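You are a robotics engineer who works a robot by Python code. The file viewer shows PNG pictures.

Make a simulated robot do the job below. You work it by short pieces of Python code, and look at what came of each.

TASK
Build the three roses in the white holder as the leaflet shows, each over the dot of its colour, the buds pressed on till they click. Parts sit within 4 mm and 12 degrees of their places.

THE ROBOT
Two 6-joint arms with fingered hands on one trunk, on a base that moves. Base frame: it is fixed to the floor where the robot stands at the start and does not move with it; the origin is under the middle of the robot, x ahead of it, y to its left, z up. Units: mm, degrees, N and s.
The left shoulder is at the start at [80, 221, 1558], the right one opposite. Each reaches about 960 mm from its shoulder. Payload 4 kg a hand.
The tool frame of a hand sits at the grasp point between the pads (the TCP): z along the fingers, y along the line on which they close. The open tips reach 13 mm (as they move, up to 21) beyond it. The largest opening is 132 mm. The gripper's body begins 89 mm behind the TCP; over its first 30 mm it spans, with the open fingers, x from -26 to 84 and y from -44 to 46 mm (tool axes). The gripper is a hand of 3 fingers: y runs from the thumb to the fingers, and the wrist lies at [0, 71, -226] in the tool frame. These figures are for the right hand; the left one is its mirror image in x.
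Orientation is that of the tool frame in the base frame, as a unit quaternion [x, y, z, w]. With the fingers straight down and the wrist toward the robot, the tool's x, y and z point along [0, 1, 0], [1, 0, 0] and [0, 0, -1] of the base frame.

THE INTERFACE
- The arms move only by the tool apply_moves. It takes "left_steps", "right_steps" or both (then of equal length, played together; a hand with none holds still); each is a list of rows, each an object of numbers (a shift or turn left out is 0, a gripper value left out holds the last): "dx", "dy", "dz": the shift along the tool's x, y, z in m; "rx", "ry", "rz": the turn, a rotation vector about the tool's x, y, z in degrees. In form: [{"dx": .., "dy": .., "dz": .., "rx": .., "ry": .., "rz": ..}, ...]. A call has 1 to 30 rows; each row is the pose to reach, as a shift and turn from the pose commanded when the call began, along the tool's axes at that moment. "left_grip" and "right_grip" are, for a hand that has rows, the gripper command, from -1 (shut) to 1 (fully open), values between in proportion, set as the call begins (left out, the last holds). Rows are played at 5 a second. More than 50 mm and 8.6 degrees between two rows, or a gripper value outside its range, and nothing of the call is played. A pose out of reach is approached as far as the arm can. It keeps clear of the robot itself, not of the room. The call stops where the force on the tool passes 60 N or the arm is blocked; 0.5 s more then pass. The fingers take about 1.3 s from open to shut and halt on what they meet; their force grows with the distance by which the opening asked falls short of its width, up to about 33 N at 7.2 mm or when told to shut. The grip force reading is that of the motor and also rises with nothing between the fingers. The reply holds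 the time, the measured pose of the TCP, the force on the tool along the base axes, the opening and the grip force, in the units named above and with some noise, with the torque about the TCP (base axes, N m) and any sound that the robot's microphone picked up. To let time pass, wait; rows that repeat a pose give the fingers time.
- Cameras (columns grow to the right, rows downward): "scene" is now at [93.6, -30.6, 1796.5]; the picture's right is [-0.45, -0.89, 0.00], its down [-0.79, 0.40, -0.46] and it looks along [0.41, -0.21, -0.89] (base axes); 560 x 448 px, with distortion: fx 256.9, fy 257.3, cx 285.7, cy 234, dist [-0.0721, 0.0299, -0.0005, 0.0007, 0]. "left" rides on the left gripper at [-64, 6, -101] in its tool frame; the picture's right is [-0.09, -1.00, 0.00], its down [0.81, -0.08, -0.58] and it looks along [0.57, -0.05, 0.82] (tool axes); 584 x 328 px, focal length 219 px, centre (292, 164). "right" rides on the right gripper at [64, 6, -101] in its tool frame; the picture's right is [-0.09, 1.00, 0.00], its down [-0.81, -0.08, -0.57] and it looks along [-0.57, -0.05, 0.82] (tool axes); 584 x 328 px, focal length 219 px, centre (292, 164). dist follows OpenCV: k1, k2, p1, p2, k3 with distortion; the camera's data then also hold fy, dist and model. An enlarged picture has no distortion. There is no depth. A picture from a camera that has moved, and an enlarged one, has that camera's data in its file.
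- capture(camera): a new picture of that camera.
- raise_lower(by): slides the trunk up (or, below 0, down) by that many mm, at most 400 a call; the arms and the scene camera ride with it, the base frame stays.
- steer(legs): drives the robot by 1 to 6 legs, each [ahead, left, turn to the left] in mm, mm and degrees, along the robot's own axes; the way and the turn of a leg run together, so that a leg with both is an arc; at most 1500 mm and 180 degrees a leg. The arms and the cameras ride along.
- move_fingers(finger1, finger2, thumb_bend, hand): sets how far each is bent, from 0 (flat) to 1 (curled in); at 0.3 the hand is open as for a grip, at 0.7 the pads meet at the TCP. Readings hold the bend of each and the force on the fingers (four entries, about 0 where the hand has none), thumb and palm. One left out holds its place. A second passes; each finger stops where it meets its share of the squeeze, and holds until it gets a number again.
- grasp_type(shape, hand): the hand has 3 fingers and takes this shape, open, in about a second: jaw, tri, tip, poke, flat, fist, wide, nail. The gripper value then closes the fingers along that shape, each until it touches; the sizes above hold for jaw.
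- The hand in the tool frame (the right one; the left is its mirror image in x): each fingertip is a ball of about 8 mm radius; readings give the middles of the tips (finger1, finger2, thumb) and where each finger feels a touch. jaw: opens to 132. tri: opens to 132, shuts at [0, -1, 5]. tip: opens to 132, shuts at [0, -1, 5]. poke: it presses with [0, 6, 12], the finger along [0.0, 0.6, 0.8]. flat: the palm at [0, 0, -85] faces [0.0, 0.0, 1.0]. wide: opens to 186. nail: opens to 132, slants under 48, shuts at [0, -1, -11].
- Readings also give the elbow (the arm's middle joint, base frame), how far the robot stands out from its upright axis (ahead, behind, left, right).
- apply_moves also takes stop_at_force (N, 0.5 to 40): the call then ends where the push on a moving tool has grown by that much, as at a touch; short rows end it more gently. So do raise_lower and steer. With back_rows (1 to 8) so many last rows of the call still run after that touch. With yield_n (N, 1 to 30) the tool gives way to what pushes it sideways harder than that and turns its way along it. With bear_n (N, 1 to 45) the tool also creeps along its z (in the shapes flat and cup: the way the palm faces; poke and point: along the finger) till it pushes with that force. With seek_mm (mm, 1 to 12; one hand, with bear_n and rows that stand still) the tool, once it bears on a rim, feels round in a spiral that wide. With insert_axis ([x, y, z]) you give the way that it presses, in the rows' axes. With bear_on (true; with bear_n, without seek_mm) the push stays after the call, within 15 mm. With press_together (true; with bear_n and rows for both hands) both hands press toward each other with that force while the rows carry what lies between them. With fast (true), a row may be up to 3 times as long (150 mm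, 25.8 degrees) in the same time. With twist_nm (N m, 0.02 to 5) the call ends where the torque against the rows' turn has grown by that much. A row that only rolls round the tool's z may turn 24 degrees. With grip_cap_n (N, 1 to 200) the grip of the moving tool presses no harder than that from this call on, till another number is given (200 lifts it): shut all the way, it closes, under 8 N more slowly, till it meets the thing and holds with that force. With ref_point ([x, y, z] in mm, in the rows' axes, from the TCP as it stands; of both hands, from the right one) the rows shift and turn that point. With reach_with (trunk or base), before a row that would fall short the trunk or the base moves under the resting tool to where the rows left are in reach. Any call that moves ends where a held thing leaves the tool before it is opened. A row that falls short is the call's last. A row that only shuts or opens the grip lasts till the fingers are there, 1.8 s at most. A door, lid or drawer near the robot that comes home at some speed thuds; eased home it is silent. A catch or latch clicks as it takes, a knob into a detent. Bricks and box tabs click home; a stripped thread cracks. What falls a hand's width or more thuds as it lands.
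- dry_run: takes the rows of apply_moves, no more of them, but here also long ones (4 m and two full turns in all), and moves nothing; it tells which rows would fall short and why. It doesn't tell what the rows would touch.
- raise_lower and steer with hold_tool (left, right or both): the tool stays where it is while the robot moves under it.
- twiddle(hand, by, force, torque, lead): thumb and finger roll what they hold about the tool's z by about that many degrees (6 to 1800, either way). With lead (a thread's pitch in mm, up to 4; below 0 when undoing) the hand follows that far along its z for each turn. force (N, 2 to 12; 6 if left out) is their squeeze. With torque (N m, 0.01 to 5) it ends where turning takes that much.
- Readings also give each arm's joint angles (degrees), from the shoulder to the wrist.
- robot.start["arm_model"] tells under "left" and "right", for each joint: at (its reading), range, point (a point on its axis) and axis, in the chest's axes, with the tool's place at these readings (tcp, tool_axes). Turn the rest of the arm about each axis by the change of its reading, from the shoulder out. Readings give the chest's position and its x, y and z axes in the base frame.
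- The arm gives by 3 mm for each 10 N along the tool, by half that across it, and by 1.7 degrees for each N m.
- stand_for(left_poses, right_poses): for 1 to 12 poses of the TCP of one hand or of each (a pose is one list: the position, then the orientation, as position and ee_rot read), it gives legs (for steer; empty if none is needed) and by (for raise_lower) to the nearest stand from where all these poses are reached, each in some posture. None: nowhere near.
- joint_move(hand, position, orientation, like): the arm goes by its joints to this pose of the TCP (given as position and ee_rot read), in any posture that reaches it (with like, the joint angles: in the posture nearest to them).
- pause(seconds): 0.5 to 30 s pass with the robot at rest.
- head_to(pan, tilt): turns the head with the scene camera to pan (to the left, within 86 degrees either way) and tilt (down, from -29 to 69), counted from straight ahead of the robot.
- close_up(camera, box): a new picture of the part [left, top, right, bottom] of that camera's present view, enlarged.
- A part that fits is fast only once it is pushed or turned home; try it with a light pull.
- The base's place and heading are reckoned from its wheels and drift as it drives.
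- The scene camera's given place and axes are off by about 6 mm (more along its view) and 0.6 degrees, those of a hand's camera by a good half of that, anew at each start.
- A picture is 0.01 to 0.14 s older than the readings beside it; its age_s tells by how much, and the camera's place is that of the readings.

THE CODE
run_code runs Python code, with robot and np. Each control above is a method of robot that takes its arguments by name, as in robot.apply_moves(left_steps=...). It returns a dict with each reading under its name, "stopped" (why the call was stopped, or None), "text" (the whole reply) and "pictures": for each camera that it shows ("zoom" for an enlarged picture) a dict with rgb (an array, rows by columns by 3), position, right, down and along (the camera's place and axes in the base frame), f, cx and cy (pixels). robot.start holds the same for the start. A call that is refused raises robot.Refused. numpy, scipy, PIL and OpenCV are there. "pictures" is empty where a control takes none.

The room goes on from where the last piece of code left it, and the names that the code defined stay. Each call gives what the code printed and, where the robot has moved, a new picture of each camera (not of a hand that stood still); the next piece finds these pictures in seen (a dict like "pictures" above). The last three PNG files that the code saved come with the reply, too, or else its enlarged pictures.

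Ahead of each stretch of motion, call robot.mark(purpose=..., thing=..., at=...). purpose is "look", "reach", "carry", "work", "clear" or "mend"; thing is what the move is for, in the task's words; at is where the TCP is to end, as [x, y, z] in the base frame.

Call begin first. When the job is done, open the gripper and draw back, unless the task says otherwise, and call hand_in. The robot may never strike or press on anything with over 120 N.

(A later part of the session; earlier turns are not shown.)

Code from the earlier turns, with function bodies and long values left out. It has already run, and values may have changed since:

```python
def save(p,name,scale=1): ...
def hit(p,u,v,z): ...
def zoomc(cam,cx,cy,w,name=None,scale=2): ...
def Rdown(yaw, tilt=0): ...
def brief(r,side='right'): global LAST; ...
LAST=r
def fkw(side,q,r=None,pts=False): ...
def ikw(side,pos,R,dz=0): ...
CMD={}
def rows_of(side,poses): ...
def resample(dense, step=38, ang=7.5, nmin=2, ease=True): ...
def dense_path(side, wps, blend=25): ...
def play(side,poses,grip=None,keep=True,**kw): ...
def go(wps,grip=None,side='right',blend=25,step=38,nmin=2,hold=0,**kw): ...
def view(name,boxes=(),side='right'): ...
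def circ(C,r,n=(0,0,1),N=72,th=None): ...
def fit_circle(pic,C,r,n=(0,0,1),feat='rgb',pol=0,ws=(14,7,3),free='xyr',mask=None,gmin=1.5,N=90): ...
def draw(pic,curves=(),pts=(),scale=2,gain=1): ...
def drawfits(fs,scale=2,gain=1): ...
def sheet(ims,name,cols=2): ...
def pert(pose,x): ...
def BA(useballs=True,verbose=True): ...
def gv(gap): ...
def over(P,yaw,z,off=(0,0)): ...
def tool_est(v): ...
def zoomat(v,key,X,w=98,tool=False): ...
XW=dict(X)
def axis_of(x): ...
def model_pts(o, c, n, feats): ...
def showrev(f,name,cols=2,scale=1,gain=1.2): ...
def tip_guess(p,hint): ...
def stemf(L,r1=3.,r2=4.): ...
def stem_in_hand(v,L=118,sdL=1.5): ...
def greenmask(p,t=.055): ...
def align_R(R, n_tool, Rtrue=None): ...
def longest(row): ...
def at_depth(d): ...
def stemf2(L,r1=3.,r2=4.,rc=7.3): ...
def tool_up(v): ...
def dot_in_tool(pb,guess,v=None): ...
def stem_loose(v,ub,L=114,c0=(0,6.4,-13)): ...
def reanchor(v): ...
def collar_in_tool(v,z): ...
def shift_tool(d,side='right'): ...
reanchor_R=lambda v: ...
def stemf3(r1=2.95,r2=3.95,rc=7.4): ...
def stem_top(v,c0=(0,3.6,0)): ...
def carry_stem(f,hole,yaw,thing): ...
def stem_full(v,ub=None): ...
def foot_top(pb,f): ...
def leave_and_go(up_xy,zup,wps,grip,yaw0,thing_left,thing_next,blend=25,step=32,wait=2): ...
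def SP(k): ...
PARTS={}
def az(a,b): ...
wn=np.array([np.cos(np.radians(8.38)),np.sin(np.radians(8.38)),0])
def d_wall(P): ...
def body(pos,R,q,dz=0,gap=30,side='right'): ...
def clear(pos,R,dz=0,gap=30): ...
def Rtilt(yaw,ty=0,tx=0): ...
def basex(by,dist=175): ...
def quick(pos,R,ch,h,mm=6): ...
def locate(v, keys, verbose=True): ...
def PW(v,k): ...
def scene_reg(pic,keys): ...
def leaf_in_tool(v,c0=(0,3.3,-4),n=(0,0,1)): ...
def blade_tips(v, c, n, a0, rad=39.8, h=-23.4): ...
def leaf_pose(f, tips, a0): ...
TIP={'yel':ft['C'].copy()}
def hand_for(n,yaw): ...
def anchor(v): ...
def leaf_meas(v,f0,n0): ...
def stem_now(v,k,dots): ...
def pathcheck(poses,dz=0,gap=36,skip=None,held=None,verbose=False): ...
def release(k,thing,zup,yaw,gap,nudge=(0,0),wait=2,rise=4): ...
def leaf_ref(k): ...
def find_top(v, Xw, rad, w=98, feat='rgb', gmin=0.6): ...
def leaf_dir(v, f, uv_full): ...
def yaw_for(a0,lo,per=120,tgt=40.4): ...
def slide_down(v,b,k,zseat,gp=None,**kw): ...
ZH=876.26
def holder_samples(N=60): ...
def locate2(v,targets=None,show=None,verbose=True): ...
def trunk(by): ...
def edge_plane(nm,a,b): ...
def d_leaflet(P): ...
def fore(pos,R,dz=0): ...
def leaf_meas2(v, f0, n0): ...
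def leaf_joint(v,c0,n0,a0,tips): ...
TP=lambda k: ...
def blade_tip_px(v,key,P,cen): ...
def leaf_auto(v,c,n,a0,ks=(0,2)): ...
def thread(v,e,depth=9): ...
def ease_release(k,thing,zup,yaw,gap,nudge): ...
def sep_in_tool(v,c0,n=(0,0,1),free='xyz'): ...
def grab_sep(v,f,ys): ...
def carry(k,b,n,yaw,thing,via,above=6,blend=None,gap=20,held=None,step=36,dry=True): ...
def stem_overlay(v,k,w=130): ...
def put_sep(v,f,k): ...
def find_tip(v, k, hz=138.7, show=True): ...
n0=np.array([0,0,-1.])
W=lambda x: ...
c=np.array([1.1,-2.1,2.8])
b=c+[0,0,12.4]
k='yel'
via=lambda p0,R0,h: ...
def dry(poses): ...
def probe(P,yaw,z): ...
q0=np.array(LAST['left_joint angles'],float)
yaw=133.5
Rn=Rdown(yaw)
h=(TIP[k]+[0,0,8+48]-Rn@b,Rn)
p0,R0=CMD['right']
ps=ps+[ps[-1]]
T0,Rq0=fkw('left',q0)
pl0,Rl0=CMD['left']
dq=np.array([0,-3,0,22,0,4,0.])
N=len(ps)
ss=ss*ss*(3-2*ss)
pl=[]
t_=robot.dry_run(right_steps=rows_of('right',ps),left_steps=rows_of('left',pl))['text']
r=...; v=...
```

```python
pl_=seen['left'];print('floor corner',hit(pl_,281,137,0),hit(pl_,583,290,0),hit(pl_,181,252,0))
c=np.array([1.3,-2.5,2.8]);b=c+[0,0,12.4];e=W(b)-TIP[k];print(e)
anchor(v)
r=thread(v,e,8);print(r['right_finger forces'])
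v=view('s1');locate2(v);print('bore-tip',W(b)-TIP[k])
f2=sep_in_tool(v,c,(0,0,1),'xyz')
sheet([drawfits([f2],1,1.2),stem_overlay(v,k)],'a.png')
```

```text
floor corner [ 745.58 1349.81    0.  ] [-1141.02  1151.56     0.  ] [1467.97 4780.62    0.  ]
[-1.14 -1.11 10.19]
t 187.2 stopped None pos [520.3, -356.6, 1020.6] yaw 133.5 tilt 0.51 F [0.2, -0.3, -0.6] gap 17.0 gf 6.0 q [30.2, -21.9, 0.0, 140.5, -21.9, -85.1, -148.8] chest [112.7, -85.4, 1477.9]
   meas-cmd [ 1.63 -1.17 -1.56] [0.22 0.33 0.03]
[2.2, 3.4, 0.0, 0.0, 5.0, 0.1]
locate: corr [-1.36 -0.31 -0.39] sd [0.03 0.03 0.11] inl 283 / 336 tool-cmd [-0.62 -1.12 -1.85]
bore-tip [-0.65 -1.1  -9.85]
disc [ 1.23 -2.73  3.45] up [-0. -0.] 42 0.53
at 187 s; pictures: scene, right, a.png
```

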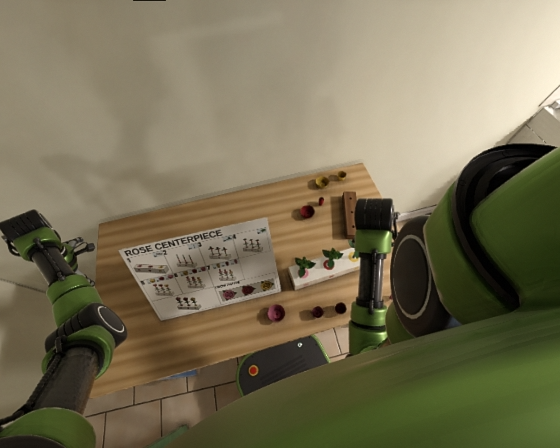

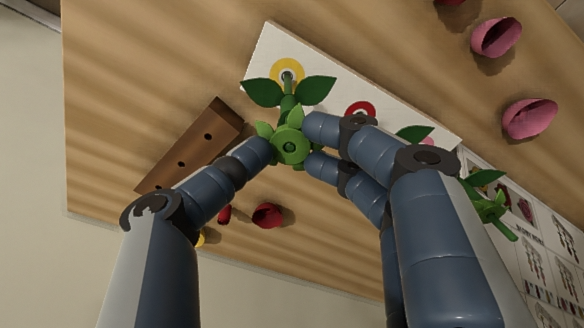

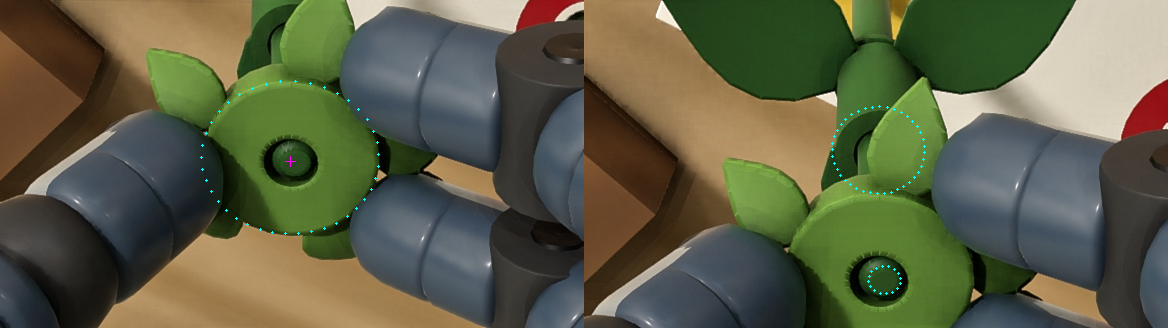

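```python
r=slide_down(v,b,k,ZH+102.2+.5,gp=c+[0,0,4]);print(r['right_finger forces'])
v=view('s2');locate2(v);print('top-dot',W(c)-XW[k])
f2=sep_in_tool(v,c,(0,0,1),'xyz')
sheet([drawfits([f2],1,1.2),stem_overlay(v,k)],'a.png')
```

```text
slide [ 0.78 -4.11  0.  ] 26.1393544721019
t 189.1 stopped None pos [520.8, -360.4, 994.5] yaw 133.4 tilt 0.36 F [0.1, -1.2, 2.6] gap 16.8 gf 5.8 q [31.1, -23.2, 0.0, 136.9, -21.7, -80.1, -147.7] chest [112.6, -85.4, 1478.0]
   meas-cmd [ 1.35 -0.86 -1.52] [ 0.16  0.18 -0.08]
[2.9, 3.3, 0.1, 0.0, 6.6, 0.1]
locate: corr [-0.86 -0.18  0.48] sd [0.03 0.03 0.13] inl 207 / 232 tool-cmd [-0.02 -0.74 -0.78]
top-dot [  0.61   0.36 116.18]
disc [ 0.85 -2.65  4.11] up [-0. -0.] 46 0.54
at 189 s; pictures: scene, right, a.png
```

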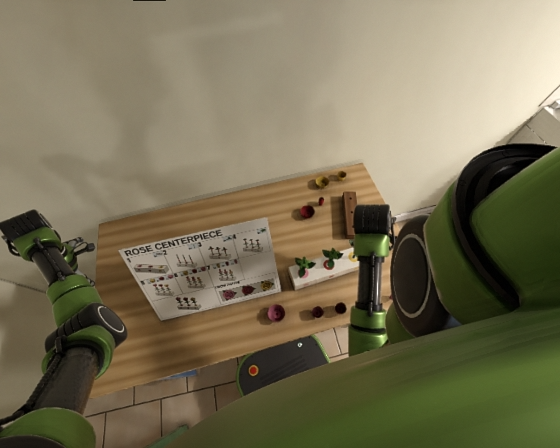

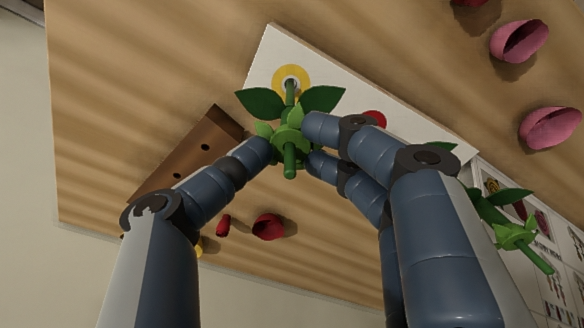

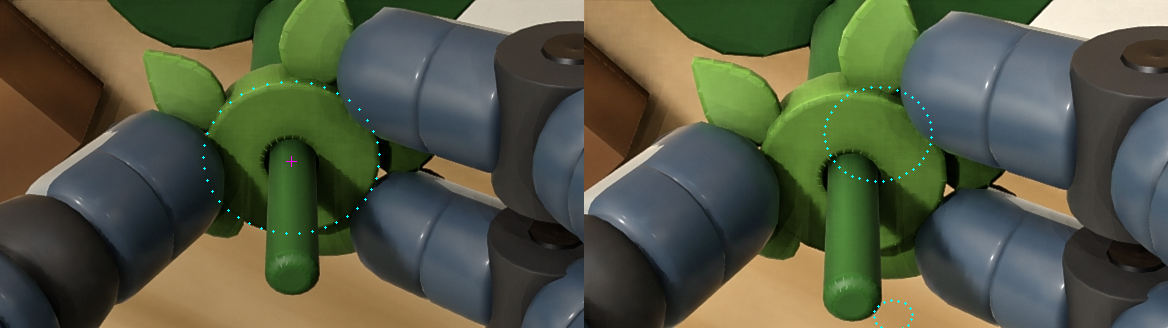

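```python
anchor(v)
r=ease_release(k,'sepal',1040,128,25,(0,0))
v=view('s3');locate2(v)
I=[]
for kk in ('yel',):
    t_,im=find_tip(v,kk);I.append(im)
    if t_ is not None: TIP[kk]=t_
for nm in ('rout','pout','pin'):
    zoomat(v,nm,PARTS[nm]+[0,0,8],70);I.append(v['z'][nm]['rgb'])
sheet(I,'a.png')
sp=robot.capture(camera='scene')['pictures']['scene']
save(zoomc('scene',330,182,60),'b.png',2)
```

```text
t 190.0 stopped None pos [520.6, -360.4, 994.5] yaw 133.4 tilt 0.36 F [-0.2, -0.3, 3.1] gap 17.0 gf 1.4 q [31.0, -23.2, 0.0, 136.9, -21.7, -80.1, -147.6] chest [112.5, -85.3, 1477.9]
   meas-cmd [ 1.17 -0.12 -0.74] [ 0.09  0.14 -0.05]
{'j': 5, 'leaflet': 225, 'wall': 390, 'rose': 30}
t 192.3 stopped None pos [520.5, -362.5, 1039.0] yaw 127.9 tilt 0.26 F [-0.8, 0.6, -0.3] gap 25.6 gf 0.0 q [30.3, -19.3, 0.0, 142.2, -24.9, -90.7, -146.2] chest [112.9, -85.5, 1477.9]
   meas-cmd [ 0.91  0.84 -1.  ] [ 0.25 -0.03 -0.08]
locate: corr [-0.75  0.32  0.78] sd [0.03 0.04 0.09] inl 347 / 423 tool-cmd [-0.36  0.83 -0.23]
yel tip [  0.38  -0.07 138.7 ] score 3.7 39 44
at 192 s; pictures: scene, right, a.png, b.png
```

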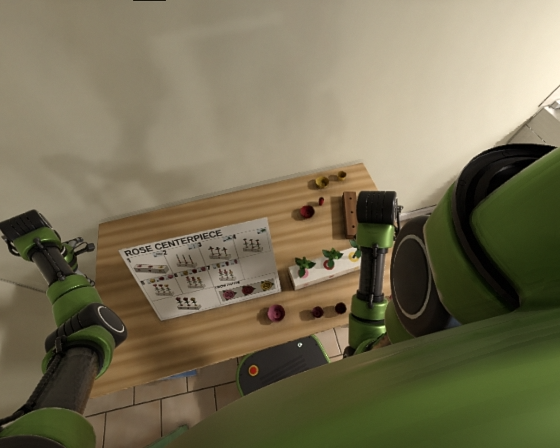

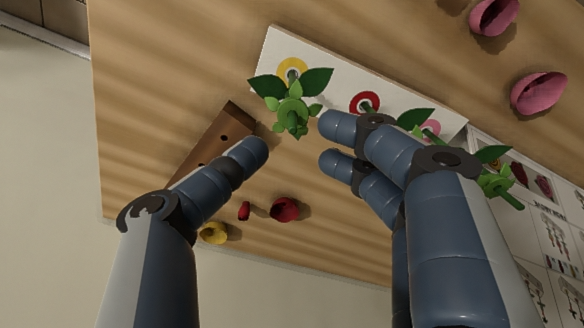

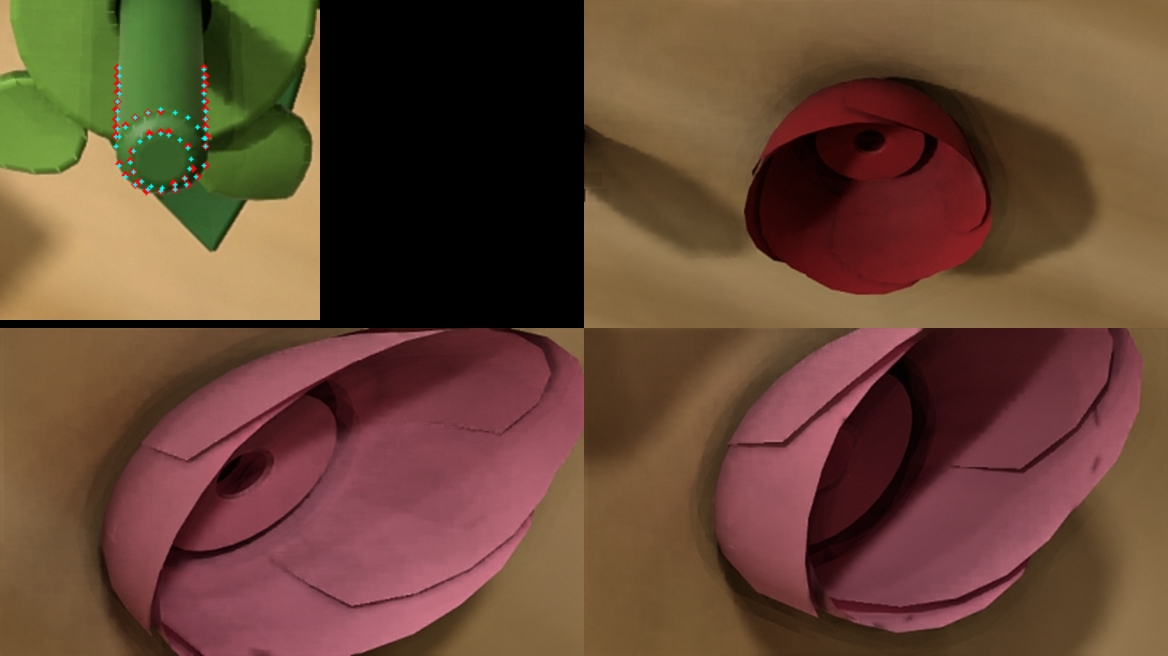

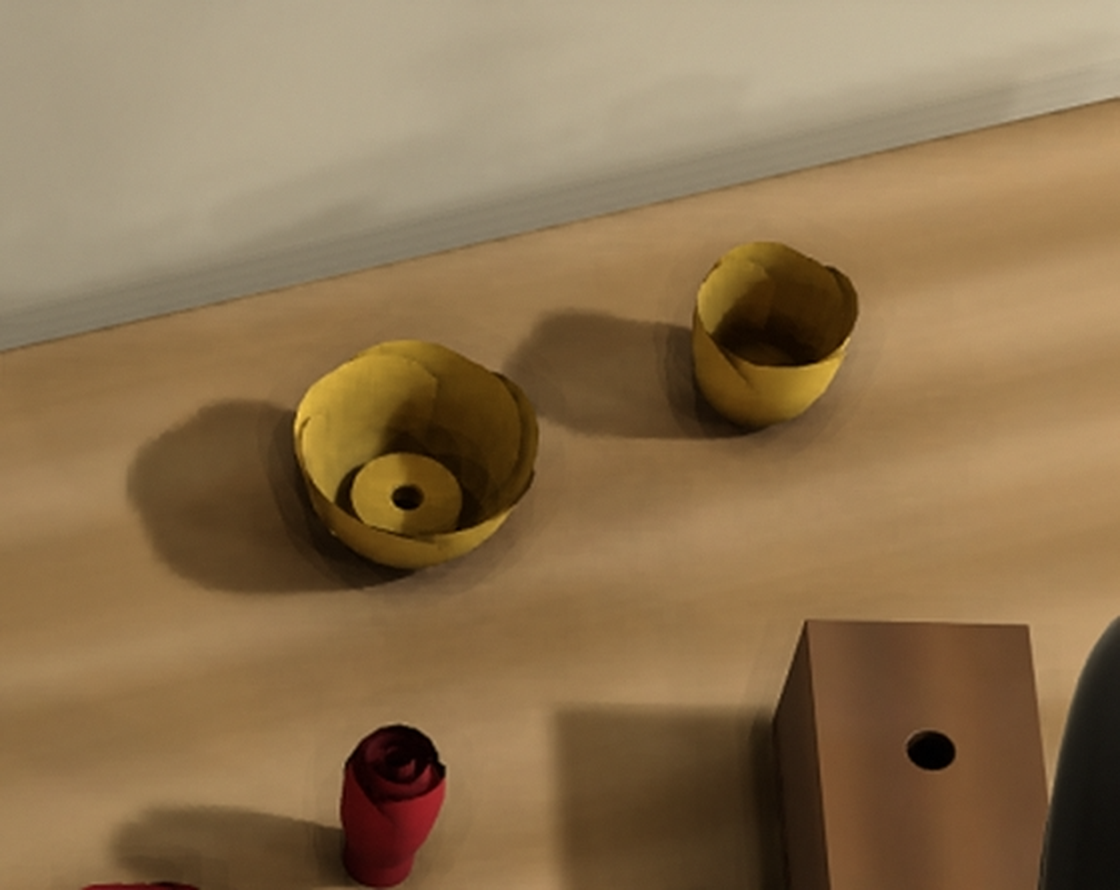

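```python
anchor(v)
ZT=820.5
def rings(C,prof,n=(0,0,1),N=36): return [circ(np.array(C)+np.array(n)*h,r,n,N) for r,h in prof]
I=[]
for nm,w in (('rout',55),('yout',55)):
    zoomat(v,nm,PARTS[nm]+[0,0,8],w);p=PW(v,nm)
    f=fit_circle(p,PARTS[nm],12,free='xyr',ws=(14,7,3),gmin=.6);print(nm,f['C'],f['r'],f['inl'])
    C=np.r_[PARTS[nm][:2],ZT]
    I.append(draw(p,rings(C,[(12,6.2),(27,28)])+[circ(C+[0,0,6.2],3.6,N=12)],[],1,1.5))
zoomat(v,'rbud',PARTS['rbud']-[0,0,18],55);p=PW(v,'rbud');C=np.r_[PARTS['rbud'][:2],ZT];I.append(draw(p,rings(C,[(8,0),(12.5,28),(9,40)],N=20),[],1,1.8))
zoomat(v,'pin',PARTS['pin']+[0,0,10],98);p=PW(v,'pin');C=np.r_[PARTS['pin'][:2],ZT];I.append(draw(p,rings(C,[(12,6.2),(18.5,30)]),[],1,1.5))
sheet(I,'a.png')
print(d_wall(PARTS['yout']),d_wall(PARTS['yin']),wn)
for yaw in range(80,160,10):
    g=over(PARTS['yout'],yaw,ZT+26,(0,0));q,m=ikw('right',*g)
    print(yaw,None if q is None else q.round(),clear(*g,0,68))
```

```text
rout [ 745.5  -238.41  826.7 ] 13.043951828689064 61
yout [ 884.31 -327.55  826.7 ] 14.834637986567172 39
[72.61] [60.33] [0.99 0.15 0.  ]
80 None (-99, -99, '', -99, '')
90 None (-99, -99, '', -99, '')
100 None (-99, -99, '', -99, '')
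110 None (-99, -99, '', -99, '')
120 [ 19.  43.   0.  25. -43. -55. -98.] (23, 148, 'elbow', 25, 'palm')
130 [  20.   39.    0.   34.  -39.  -51. -111.] (32, 145, 'elbow', 24, 'thumb')
140 [  21.   36.    0.   39.  -33.  -47. -124.] (37, 147, 'elbow', 15, 'thumb')
150 [  22.   34.    0.   43.  -26.  -43. -138.] (34, 152, 'elbow', 8, 'thumb')
at 192 s; pictures: a.png
```

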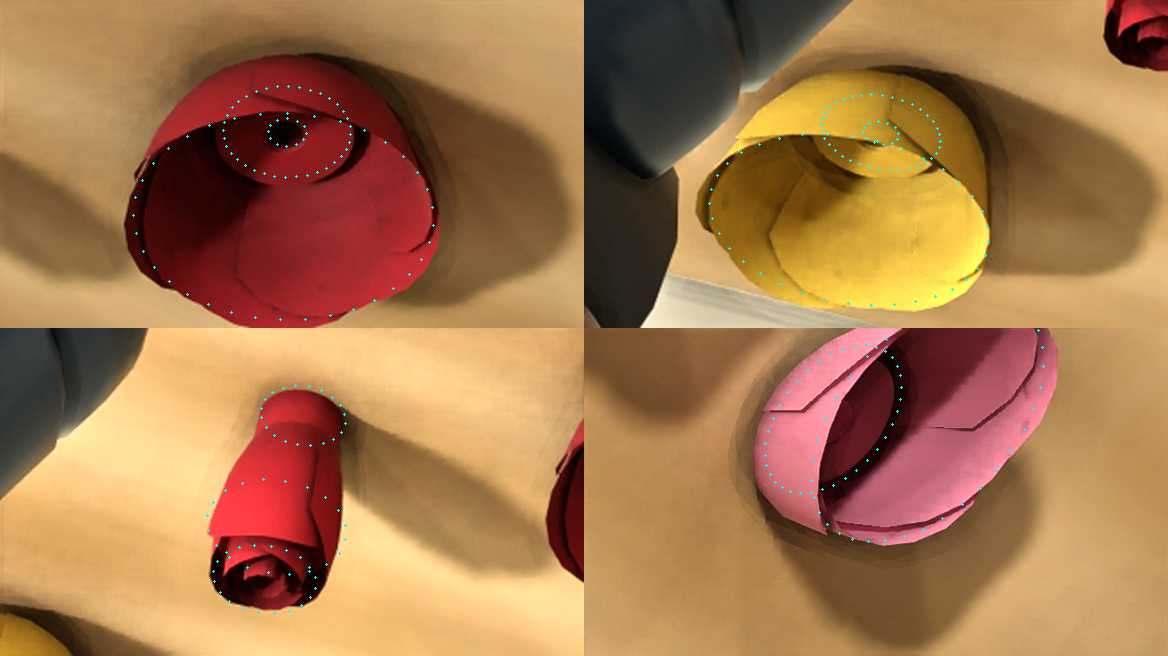

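```python
Y=np.r_[884.2,-327.2,826.7];ys=126
hv=over(Y,ys,ZT+25+38,(0,-.5))
ps=resample(dense_path('right',[(np.r_[620,-355,1040],127),(np.r_[870,-330,935],ys),hv],blend=[60,35]),step=42)
print(len(ps),pathcheck(ps,gap=68),dry(ps))
assert dry(ps).startswith('every')
robot.mark(purpose='reach',thing='yellow outer petals',at=[884,-327,ZT+25])
r=play('right',ps,grip=gv(68),grip_cap_n=6)
v=view('youth');v['tool']=tool_est(v)
zoomat(v,'c',Y+[0,0,10],170);p=PW(v,'c')
C=np.r_[Y[:2],ZT]
sheet([draw(p,rings(C,[(12.7,6.2),(28,28)])+[circ(C+[0,0,6.2],3.6,N=12)],[],2,1.3)],'a.png',1)
```

```text
12 {'j': 8, 'leaflet': 143, 'wall': 25, 'rose': 21} every row is in reach
t 196.0 stopped None pos [886.7, -325.7, 883.3] yaw 126.4 tilt 0.11 F [0.0, -1.3, -0.3] gap 68.7 gf 0.0 q [19.8, 35.1, 0.0, 47.1, -36.2, -61.0, -114.5] chest [115.1, -85.3, 1478.1]
   meas-cmd [ 2.79  1.1  -0.2 ] [ 0.04 -0.11  0.36]
at 196 s; pictures: scene, right, a.png
```

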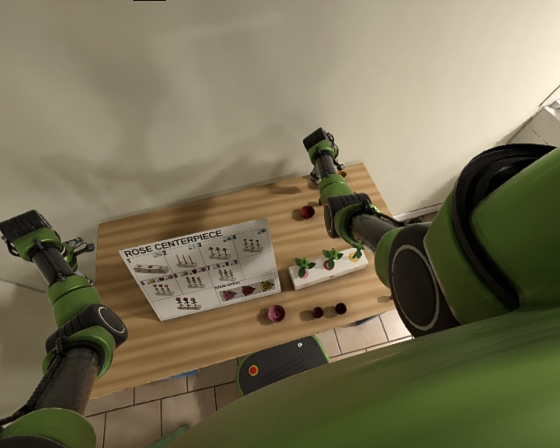

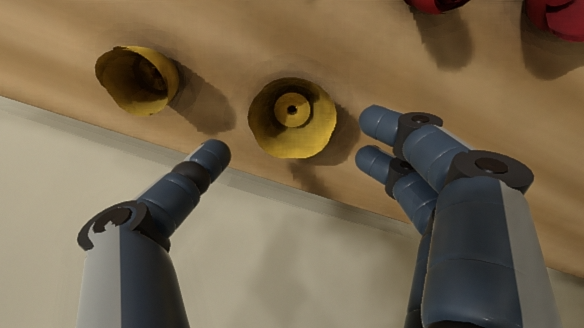

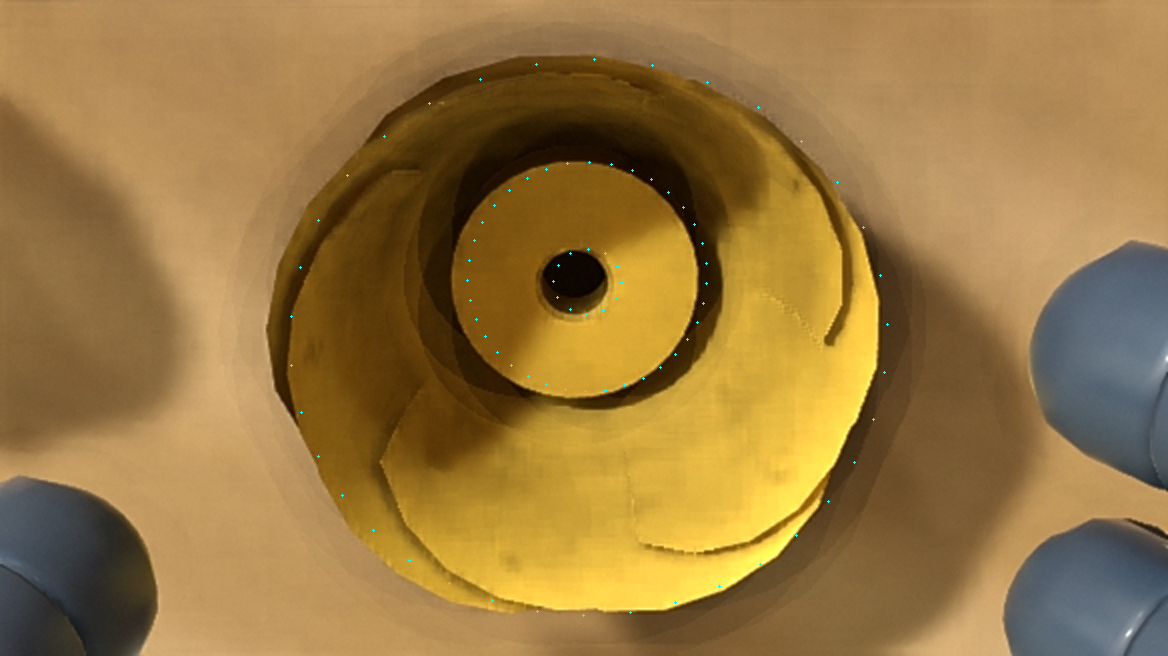

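```python
zoomat(v,'hub',Y,98);p=PW(v,'hub')
f=fit_circle(p,Y,13,free='xyr',ws=(16,8,4,2),gmin=.6);print(f['C'],f['r'],f['inl'],f['rms'])
fb=fit_circle(p,f['C'],3.8,free='xyr',ws=(5,3,2),gmin=.6);print(fb['C'],fb['r'],fb['inl'])
zoomat(v,'yin',PARTS['yin']*[1,1,0]+[0,0,838],150);p2=PW(v,'yin');C=np.r_[PARTS['yin'][:2],ZT]
sheet([drawfits([f,fb],1,1.2),draw(p2,rings(C,[(12.7,6.2),(19,30)])+[circ(C+[0,0,6.2],3.6,N=12)],[],1,1.5)],'a.png')
save(zoomc('scene',245,287,95),'b.png',2)
save(zoomc('scene',190,285,95),'c.png',2)
```

```text
[ 885.2 -328.2  826.7] 13.08657050603365 90 0.22006330082659542
[ 885.01 -328.34  826.7 ] 3.5543377384277703 90
at 196 s; pictures: a.png, b.png, c.png
```

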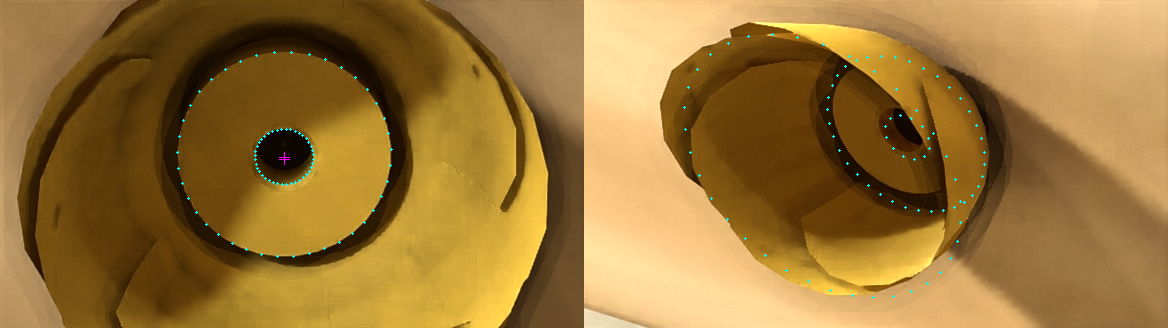

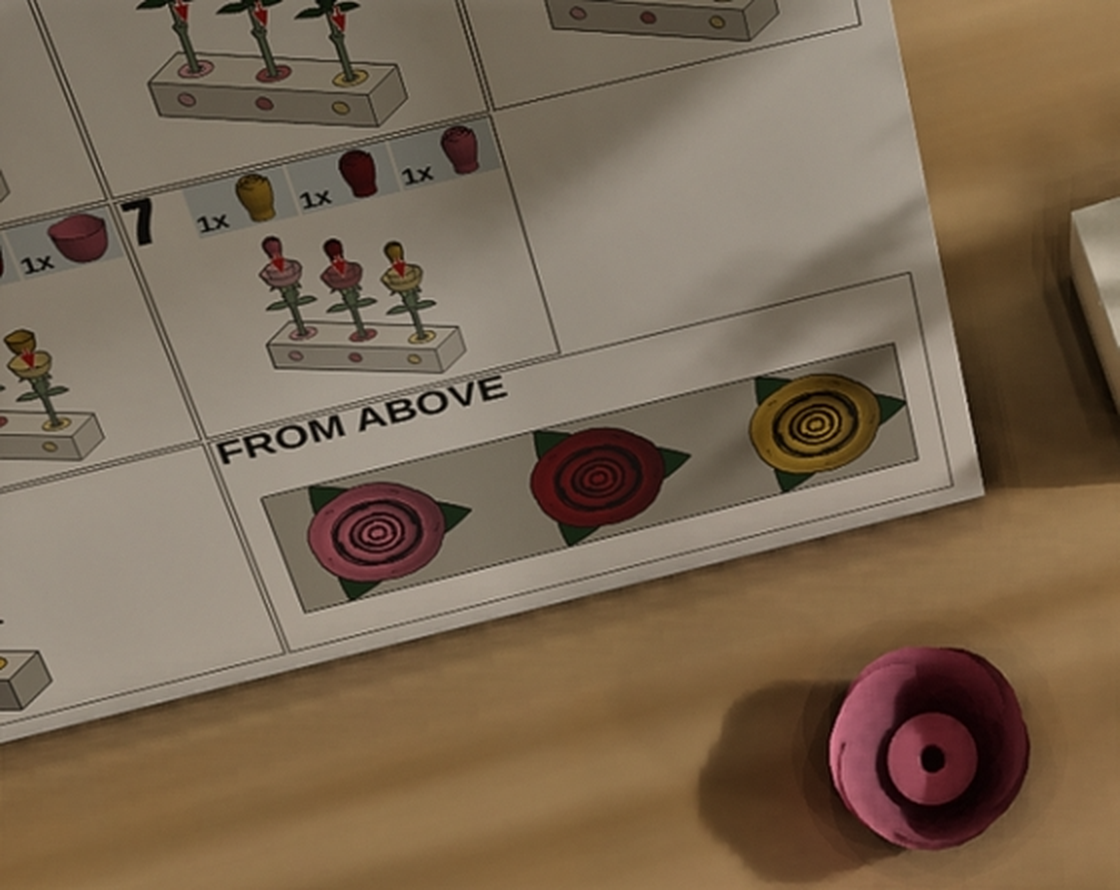

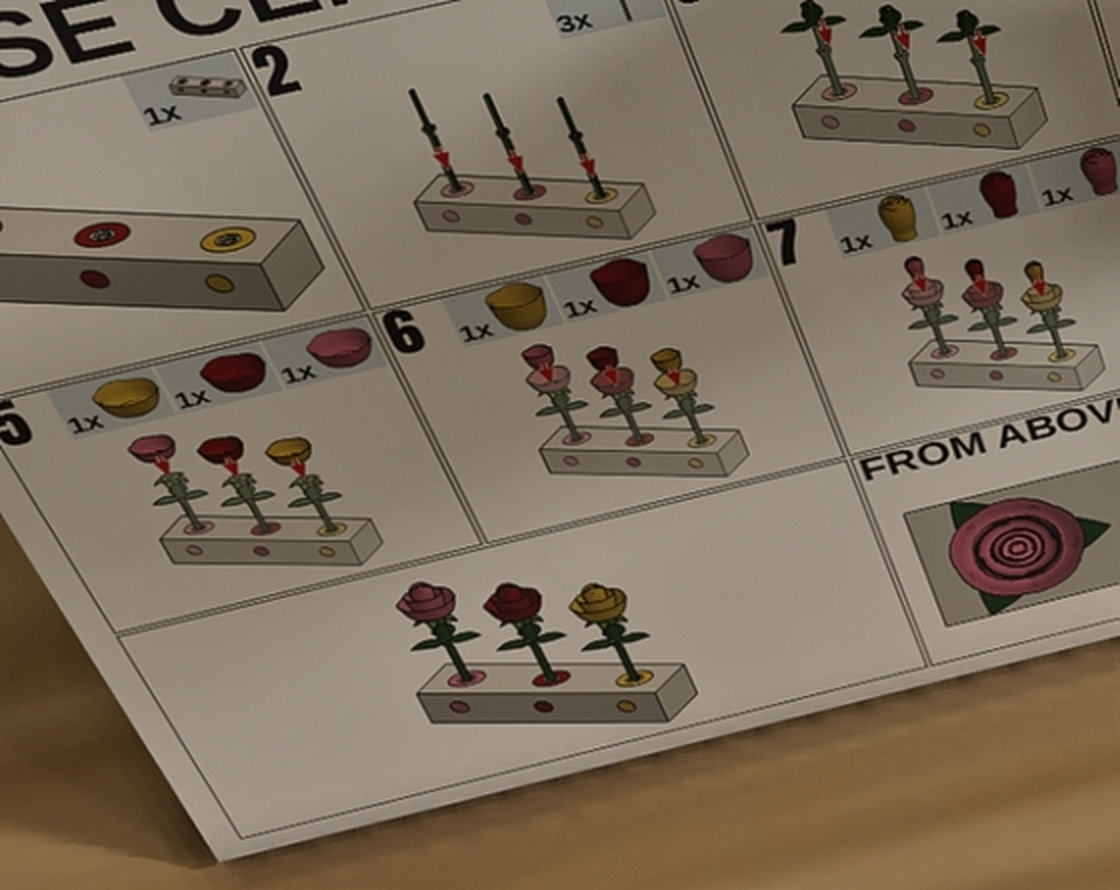

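```python
HH=6.4
def hub_in_tool(v,c0,n=(0,0,1),free='xyz',r=13.05,w=110,ws=(22,10,5)):
    p=zoomat(v,'c',c0,w,True)
    f=fit_circle(p,c0,r,n=n,free='xy',ws=ws,gmin=.6)
    f=fit_circle(p,f['C'],r,n=n,free='xyz',ws=(5,3),gmin=.6)
    f=fit_circle(p,f['C'],r,n=n,free=free,ws=(3,2),gmin=.5);print('hub',f['C'],'up',-f['n'][:2]*57.3,f['inl'],round(f['rms'],2));return f
def grab_cup(v,Cw,ys,hz,yc,cap=6,fit=hub_in_tool,step=13):
    # hz: TCP height over the hub's top
    anchor(v);want=np.array([0,yc,hz])
    r=go([over(Cw,ys,Cw[2]+hz+.5,(0,yc))],step=step)
    v=view('e1');f=fit(v,want+[0,0,.5]);I=[drawfits([f],1,1.2)]
    d=f['C']-want;print(d,r['right_force'])
    if f['inl']>45 and np.linalg.norm(d)<4.5:
        r=play('right',[shift_tool(d*.85)]*6,grip=-1,grip_cap_n=cap)
        print(r['right_finger forces'],r.get('right_touch'),r['right_fingertips'])
        v=view('e2');f=fit(v,want,free='xyzn');I.append(drawfits([f],1,1.2))
    sheet(I,'a.png');return v,f
# yellow inner cup, for later
fi=fit_circle(p2,np.r_[PARTS['yin'][:2],826.7]+[2,-1,0],3.6,free='xy',ws=(8,4,2),gmin=.6);print('yin bore',fi['C'],fi['inl'])
v,f=grab_cup(v,f['C'].copy(),ys,19.,-.5)
```

```text
yin bore [ 910.93 -418.11  826.7 ] 48
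t 197.4 stopped None pos [885.8, -327.6, 847.9] yaw 125.9 tilt 0.11 F [0.5, 0.2, 0.1] gap 68.7 gf 0.1 q [19.9, 39.1, 0.0, 33.9, -39.9, -54.0, -107.4] chest [115.3, -85.4, 1478.1]
   meas-cmd [0.89 0.2  1.7 ] [-0.04  0.11 -0.14]
hub [ 1.02 -0.09 20.52] up [-0. -0.] 90 0.2
[1.02 0.41 1.52] [0.5, 0.2, 0.1]
t 198.9 stopped None pos [885.7, -326.2, 845.2] yaw 125.9 tilt 0.00 F [-0.5, 0.6, 0.1] gap 46.3 gf 5.4 q [19.9, 39.3, 0.0, 33.2, -40.1, -53.6, -107.1] chest [115.2, -85.4, 1478.1]
   meas-cmd [1.7  1.83 0.29] [ 0.    0.   -0.14]
[2.4, 2.7, 0.0, 0.0, 5.2, 0.0] [[9.0, 26.2, 4.2], [-11.2, 25.7, 3.5], [-1.0, -25.2, 1.7]] [[11.6, 32.1, 4.9], [-12.5, 32.4, 5.3], [-0.2, -31.7, 4.3]]
hub [-0.2   0.26 19.36] up [1.5  0.54] 90 0.21
at 199 s; pictures: scene, right, a.png
```

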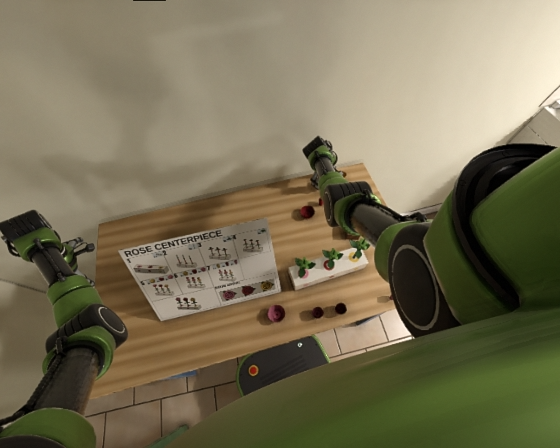

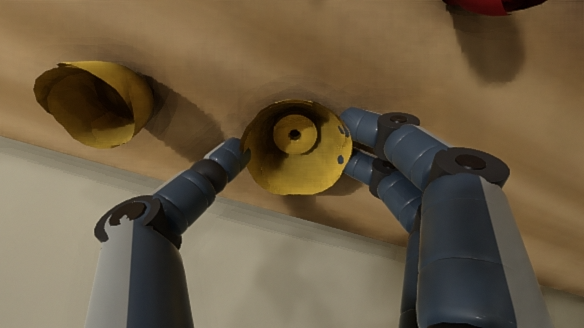

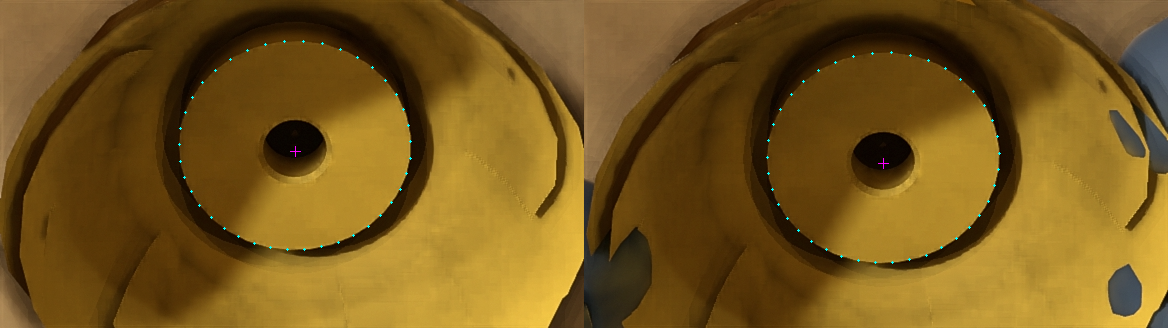

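```python
c=f['C'].copy();n=-f['n'];b=c-n*HH;k='yel';reanchor(v)
v['tool']=tool_est(v);zoomat(v,'yin',np.r_[911,-418,838],200);VYIN=v
via=lambda p0,R0,h:[(p0+[-6,0,75],R0),(np.r_[620,-358,1056],116),(h[0]+[0,0,8],h[1])]
r=carry(k,b,n0,113,'yellow outer petals',via,blend=[35,45,10],held=[(0,0,8,30),(0,0,14,22)],gap=46,step=40)
v=view('youtc');locate2(v)
f2=hub_in_tool(v,c,free='xyzn',ws=(8,5))
c=f2['C'].copy();n=-f2['n'];b=c-n*HH
e=W(b)-TIP[k];print('e',e)
sheet([drawfits([f2],1,1.2),stem_overlay(v,k)],'a.png')
```

```text
14 {'j': 6, 'leaflet': 143, 'wall': 25, 'rose': 46}
t 202.9 stopped None pos [517.3, -362.3, 1049.5] yaw 113.2 tilt 0.32 F [-0.1, -0.4, 0.2] gap 46.1 gf 6.2 q [27.7, -16.3, 0.0, 142.0, -33.7, -100.2, -135.0] chest [113.0, -85.3, 1478.3]
   meas-cmd [-2.41  1.44  2.79] [0.18 0.27 0.18]
[2.3, 2.6, 0.1, 0.0, 5.0, 0.1] [[8.6, 26.2, 3.6], [-10.7, 24.9, 3.8], [-0.9, -26.5, 1.9]] [[12.5, 31.1, 4.7], [-12.2, 30.5, 4.8], [-0.2, -31.7, 4.3]]
locate: corr [-2.45 -0.64  1.97] sd [0.03 0.03 0.08] inl 408 / 508 tool-cmd [-3.32  0.06  3.42]
hub [-0.33  0.01 19.26] up [1.37 0.52] 90 0.19
e [-3.17 -0.08  9.52]
at 203 s; pictures: scene, right, a.png
```

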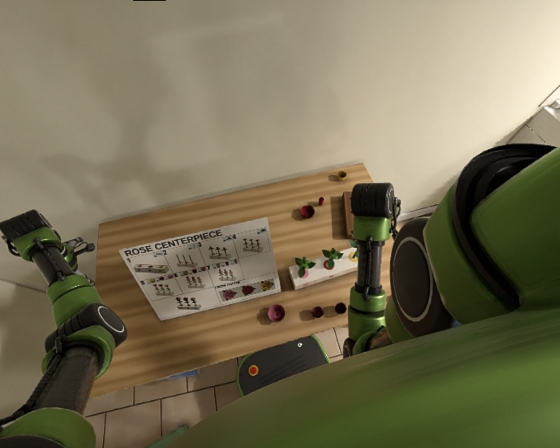

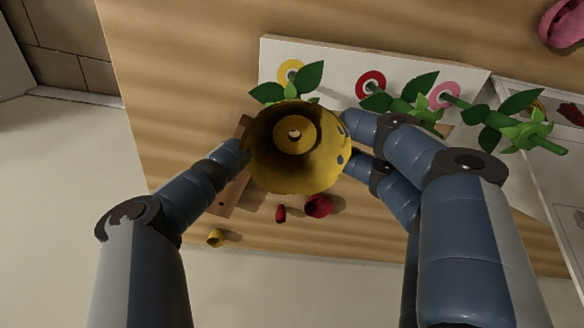

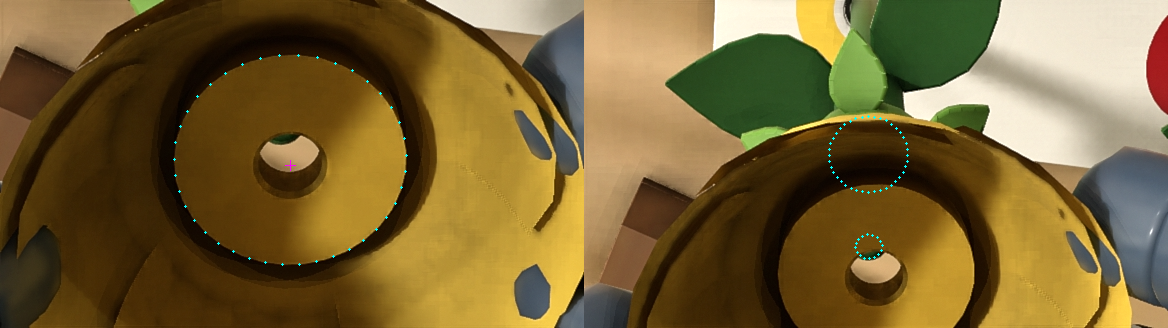

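```python
anchor(v)
r=thread(v,e,7);print(r['right_finger forces'])
v=view('s1');locate2(v)
f2=hub_in_tool(v,c,free='xyzn',ws=(8,5));c=f2['C'].copy();n=-f2['n'];b=c-n*HH
print('bore-tip',W(b)-TIP[k])
sheet([drawfits([f2],1,1.2),stem_overlay(v,k)],'a.png')
```

```text
t 204.8 stopped None pos [521.1, -362.6, 1032.6] yaw 113.1 tilt 0.32 F [-0.8, 0.3, 0.2] gap 46.1 gf 5.6 q [27.4, -17.2, 0.0, 139.3, -33.5, -97.5, -132.9] chest [112.9, -85.3, 1478.3]
   meas-cmd [ 1.54  0.99 -1.01] [ 0.1   0.17 -0.02]
[2.4, 2.7, 0.0, 0.1, 5.0, 0.0]
locate: corr [ 0.1  -0.09 -0.09] sd [0.03 0.04 0.08] inl 366 / 432 tool-cmd [ 1.11  0.11 -1.07]
hub [-0.33  0.01 19.25] up [1.34 0.53] 90 0.22
bore-tip [ 1.09  0.12 -8.06]
at 205 s; pictures: scene, right, a.png
```

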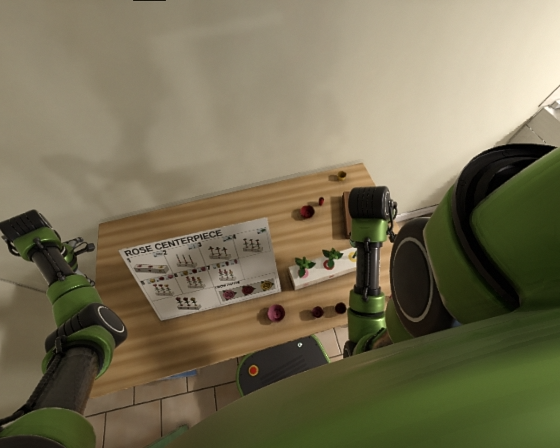

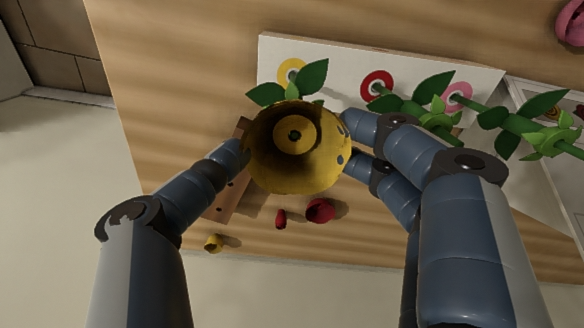

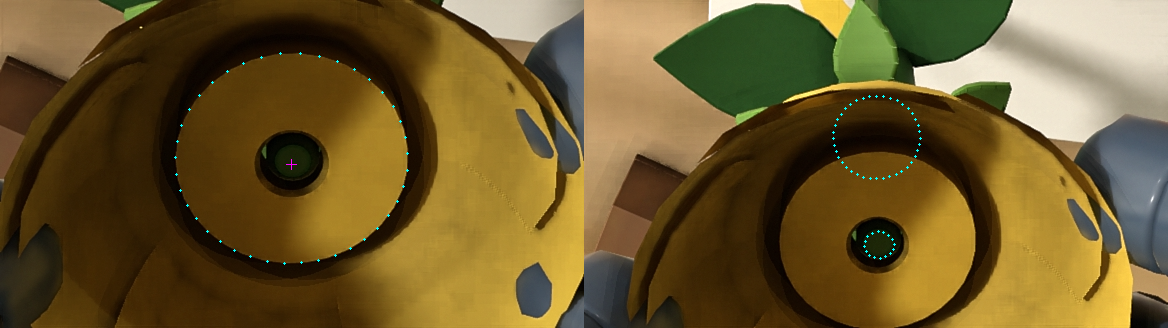

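```python
r=slide_down(v,b,k,ZH+115.0,gp=c);print(r['right_finger forces'])
v=view('s2');locate2(v)
f2=hub_in_tool(v,c,free='xyzn',ws=(8,5));c=f2['C'].copy();n=-f2['n'];print('top-dot',W(c)-XW[k])
sheet([drawfits([f2],1,1.2),stem_overlay(v,k)],'a.png')
```

```text
slide [-1.33 -0.03  0.  ] 15.630343609812712
t 206.2 stopped None pos [521.4, -364.2, 1015.4] yaw 113.3 tilt 0.26 F [-0.4, -1.6, -0.2] gap 46.1 gf 6.7 q [27.6, -18.5, 0.0, 137.3, -33.3, -94.6, -131.2] chest [112.9, -85.3, 1478.3]
   meas-cmd [ 3.17 -0.57 -2.58] [0.12 0.06 0.23]
[2.4, 2.7, 0.1, 0.1, 5.0, 0.1]
locate: corr [ 0.42 -0.28 -0.46] sd [0.03 0.03 0.07] inl 343 / 417 tool-cmd [ 2.41 -0.48 -2.04]
hub [-0.35  0.01 19.27] up [1.33 0.54] 90 0.28
top-dot [  1.31  -0.59 120.42]
at 206 s; pictures: scene, right, a.png
```

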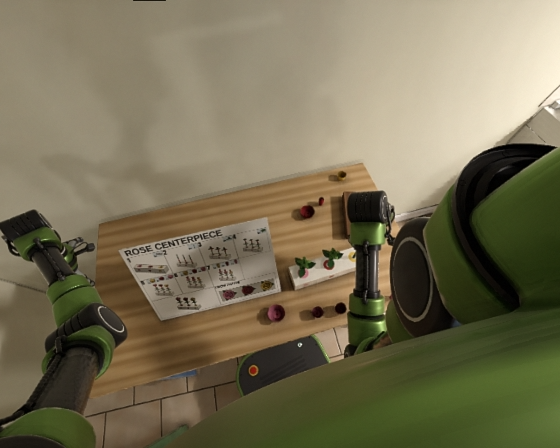

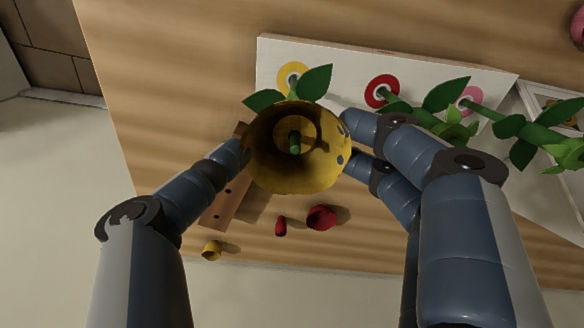

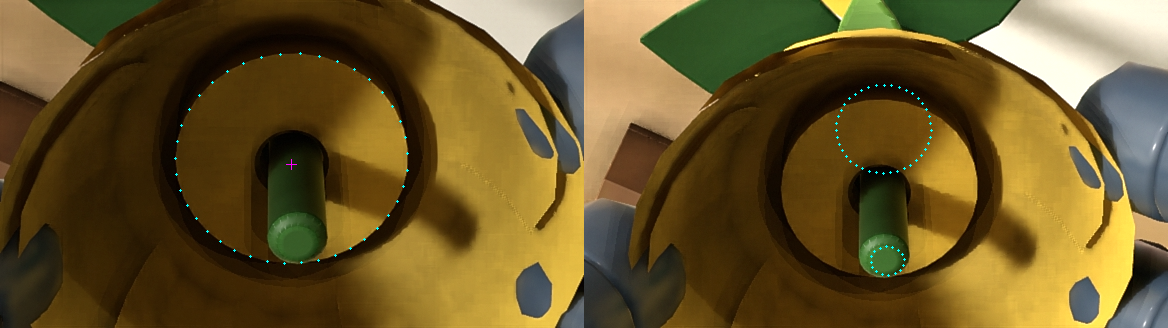

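```python
anchor(v)
r=ease_release(k,'yellow outer petals',1050,113,59,(1,0))
v=view('s3');locate2(v)
def hub_world(v,k,hz,r=13.05):
    g=np.r_[(XW[k]+(TIP[k]-XW[k])*.88)[:2],ZH+hz];zoomat(v,'hub',g,98);p=PW(v,'hub')
    f=fit_circle(p,g,r,free='xy',ws=(30,14,7),gmin=.6);f=fit_circle(p,f['C'],r,free='xyz',ws=(5,3),gmin=.6);f=fit_circle(p,f['C'],r,free='xyzn',ws=(3,2),gmin=.6)
    print(k,'hub',f['C']-XW[k],'tilt',f['n'][:2]*57.3,f['inl']);return f
I=[]
for kk in ('yel','red'):
    t_,im=find_tip(v,kk);I.append(im)
    globals()['t_'+kk]=t_
if t_yel is not None: TIP['yel']=t_yel
fh=hub_world(v,'yel',120.4);I.append(drawfits([fh],1,1.3))
sheet(I,'a.png',3)
```

```text
t 207.1 stopped None pos [521.4, -364.2, 1015.4] yaw 113.3 tilt 0.26 F [-0.1, -0.2, -0.4] gap 47.4 gf 1.5 q [27.6, -18.5, 0.0, 137.3, -33.3, -94.6, -131.2] chest [113.0, -85.3, 1478.3]
   meas-cmd [ 0.76 -0.09 -0.53] [0.11 0.03 0.17]
{'j': 6, 'leaflet': 216, 'wall': 389, 'rose': 22}
t 209.2 stopped None pos [522.4, -361.0, 1048.2] yaw 112.7 tilt 0.11 F [-0.6, 0.2, 0.3] gap 59.4 gf 0.0 q [27.1, -15.9, 0.0, 141.5, -34.3, -100.5, -134.3] chest [113.1, -85.3, 1478.3]
   meas-cmd [ 1.81  2.34 -1.8 ] [ 0.11  0.02 -0.27]
locate: corr [-0.84 -0.45  0.13] sd [0.04 0.04 0.08] inl 383 / 500 tool-cmd [-0.35  0.52 -0.82]
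yel tip [  0.4   -0.14 138.7 ] score 4.0 39 44
red tip [ -8.02   1.07 138.7 ] score 2.6 21 27
yel hub [  0.86  -0.23 119.38] tilt [ 0.05 -0.02] 90
at 209 s; pictures: scene, right, a.png
```

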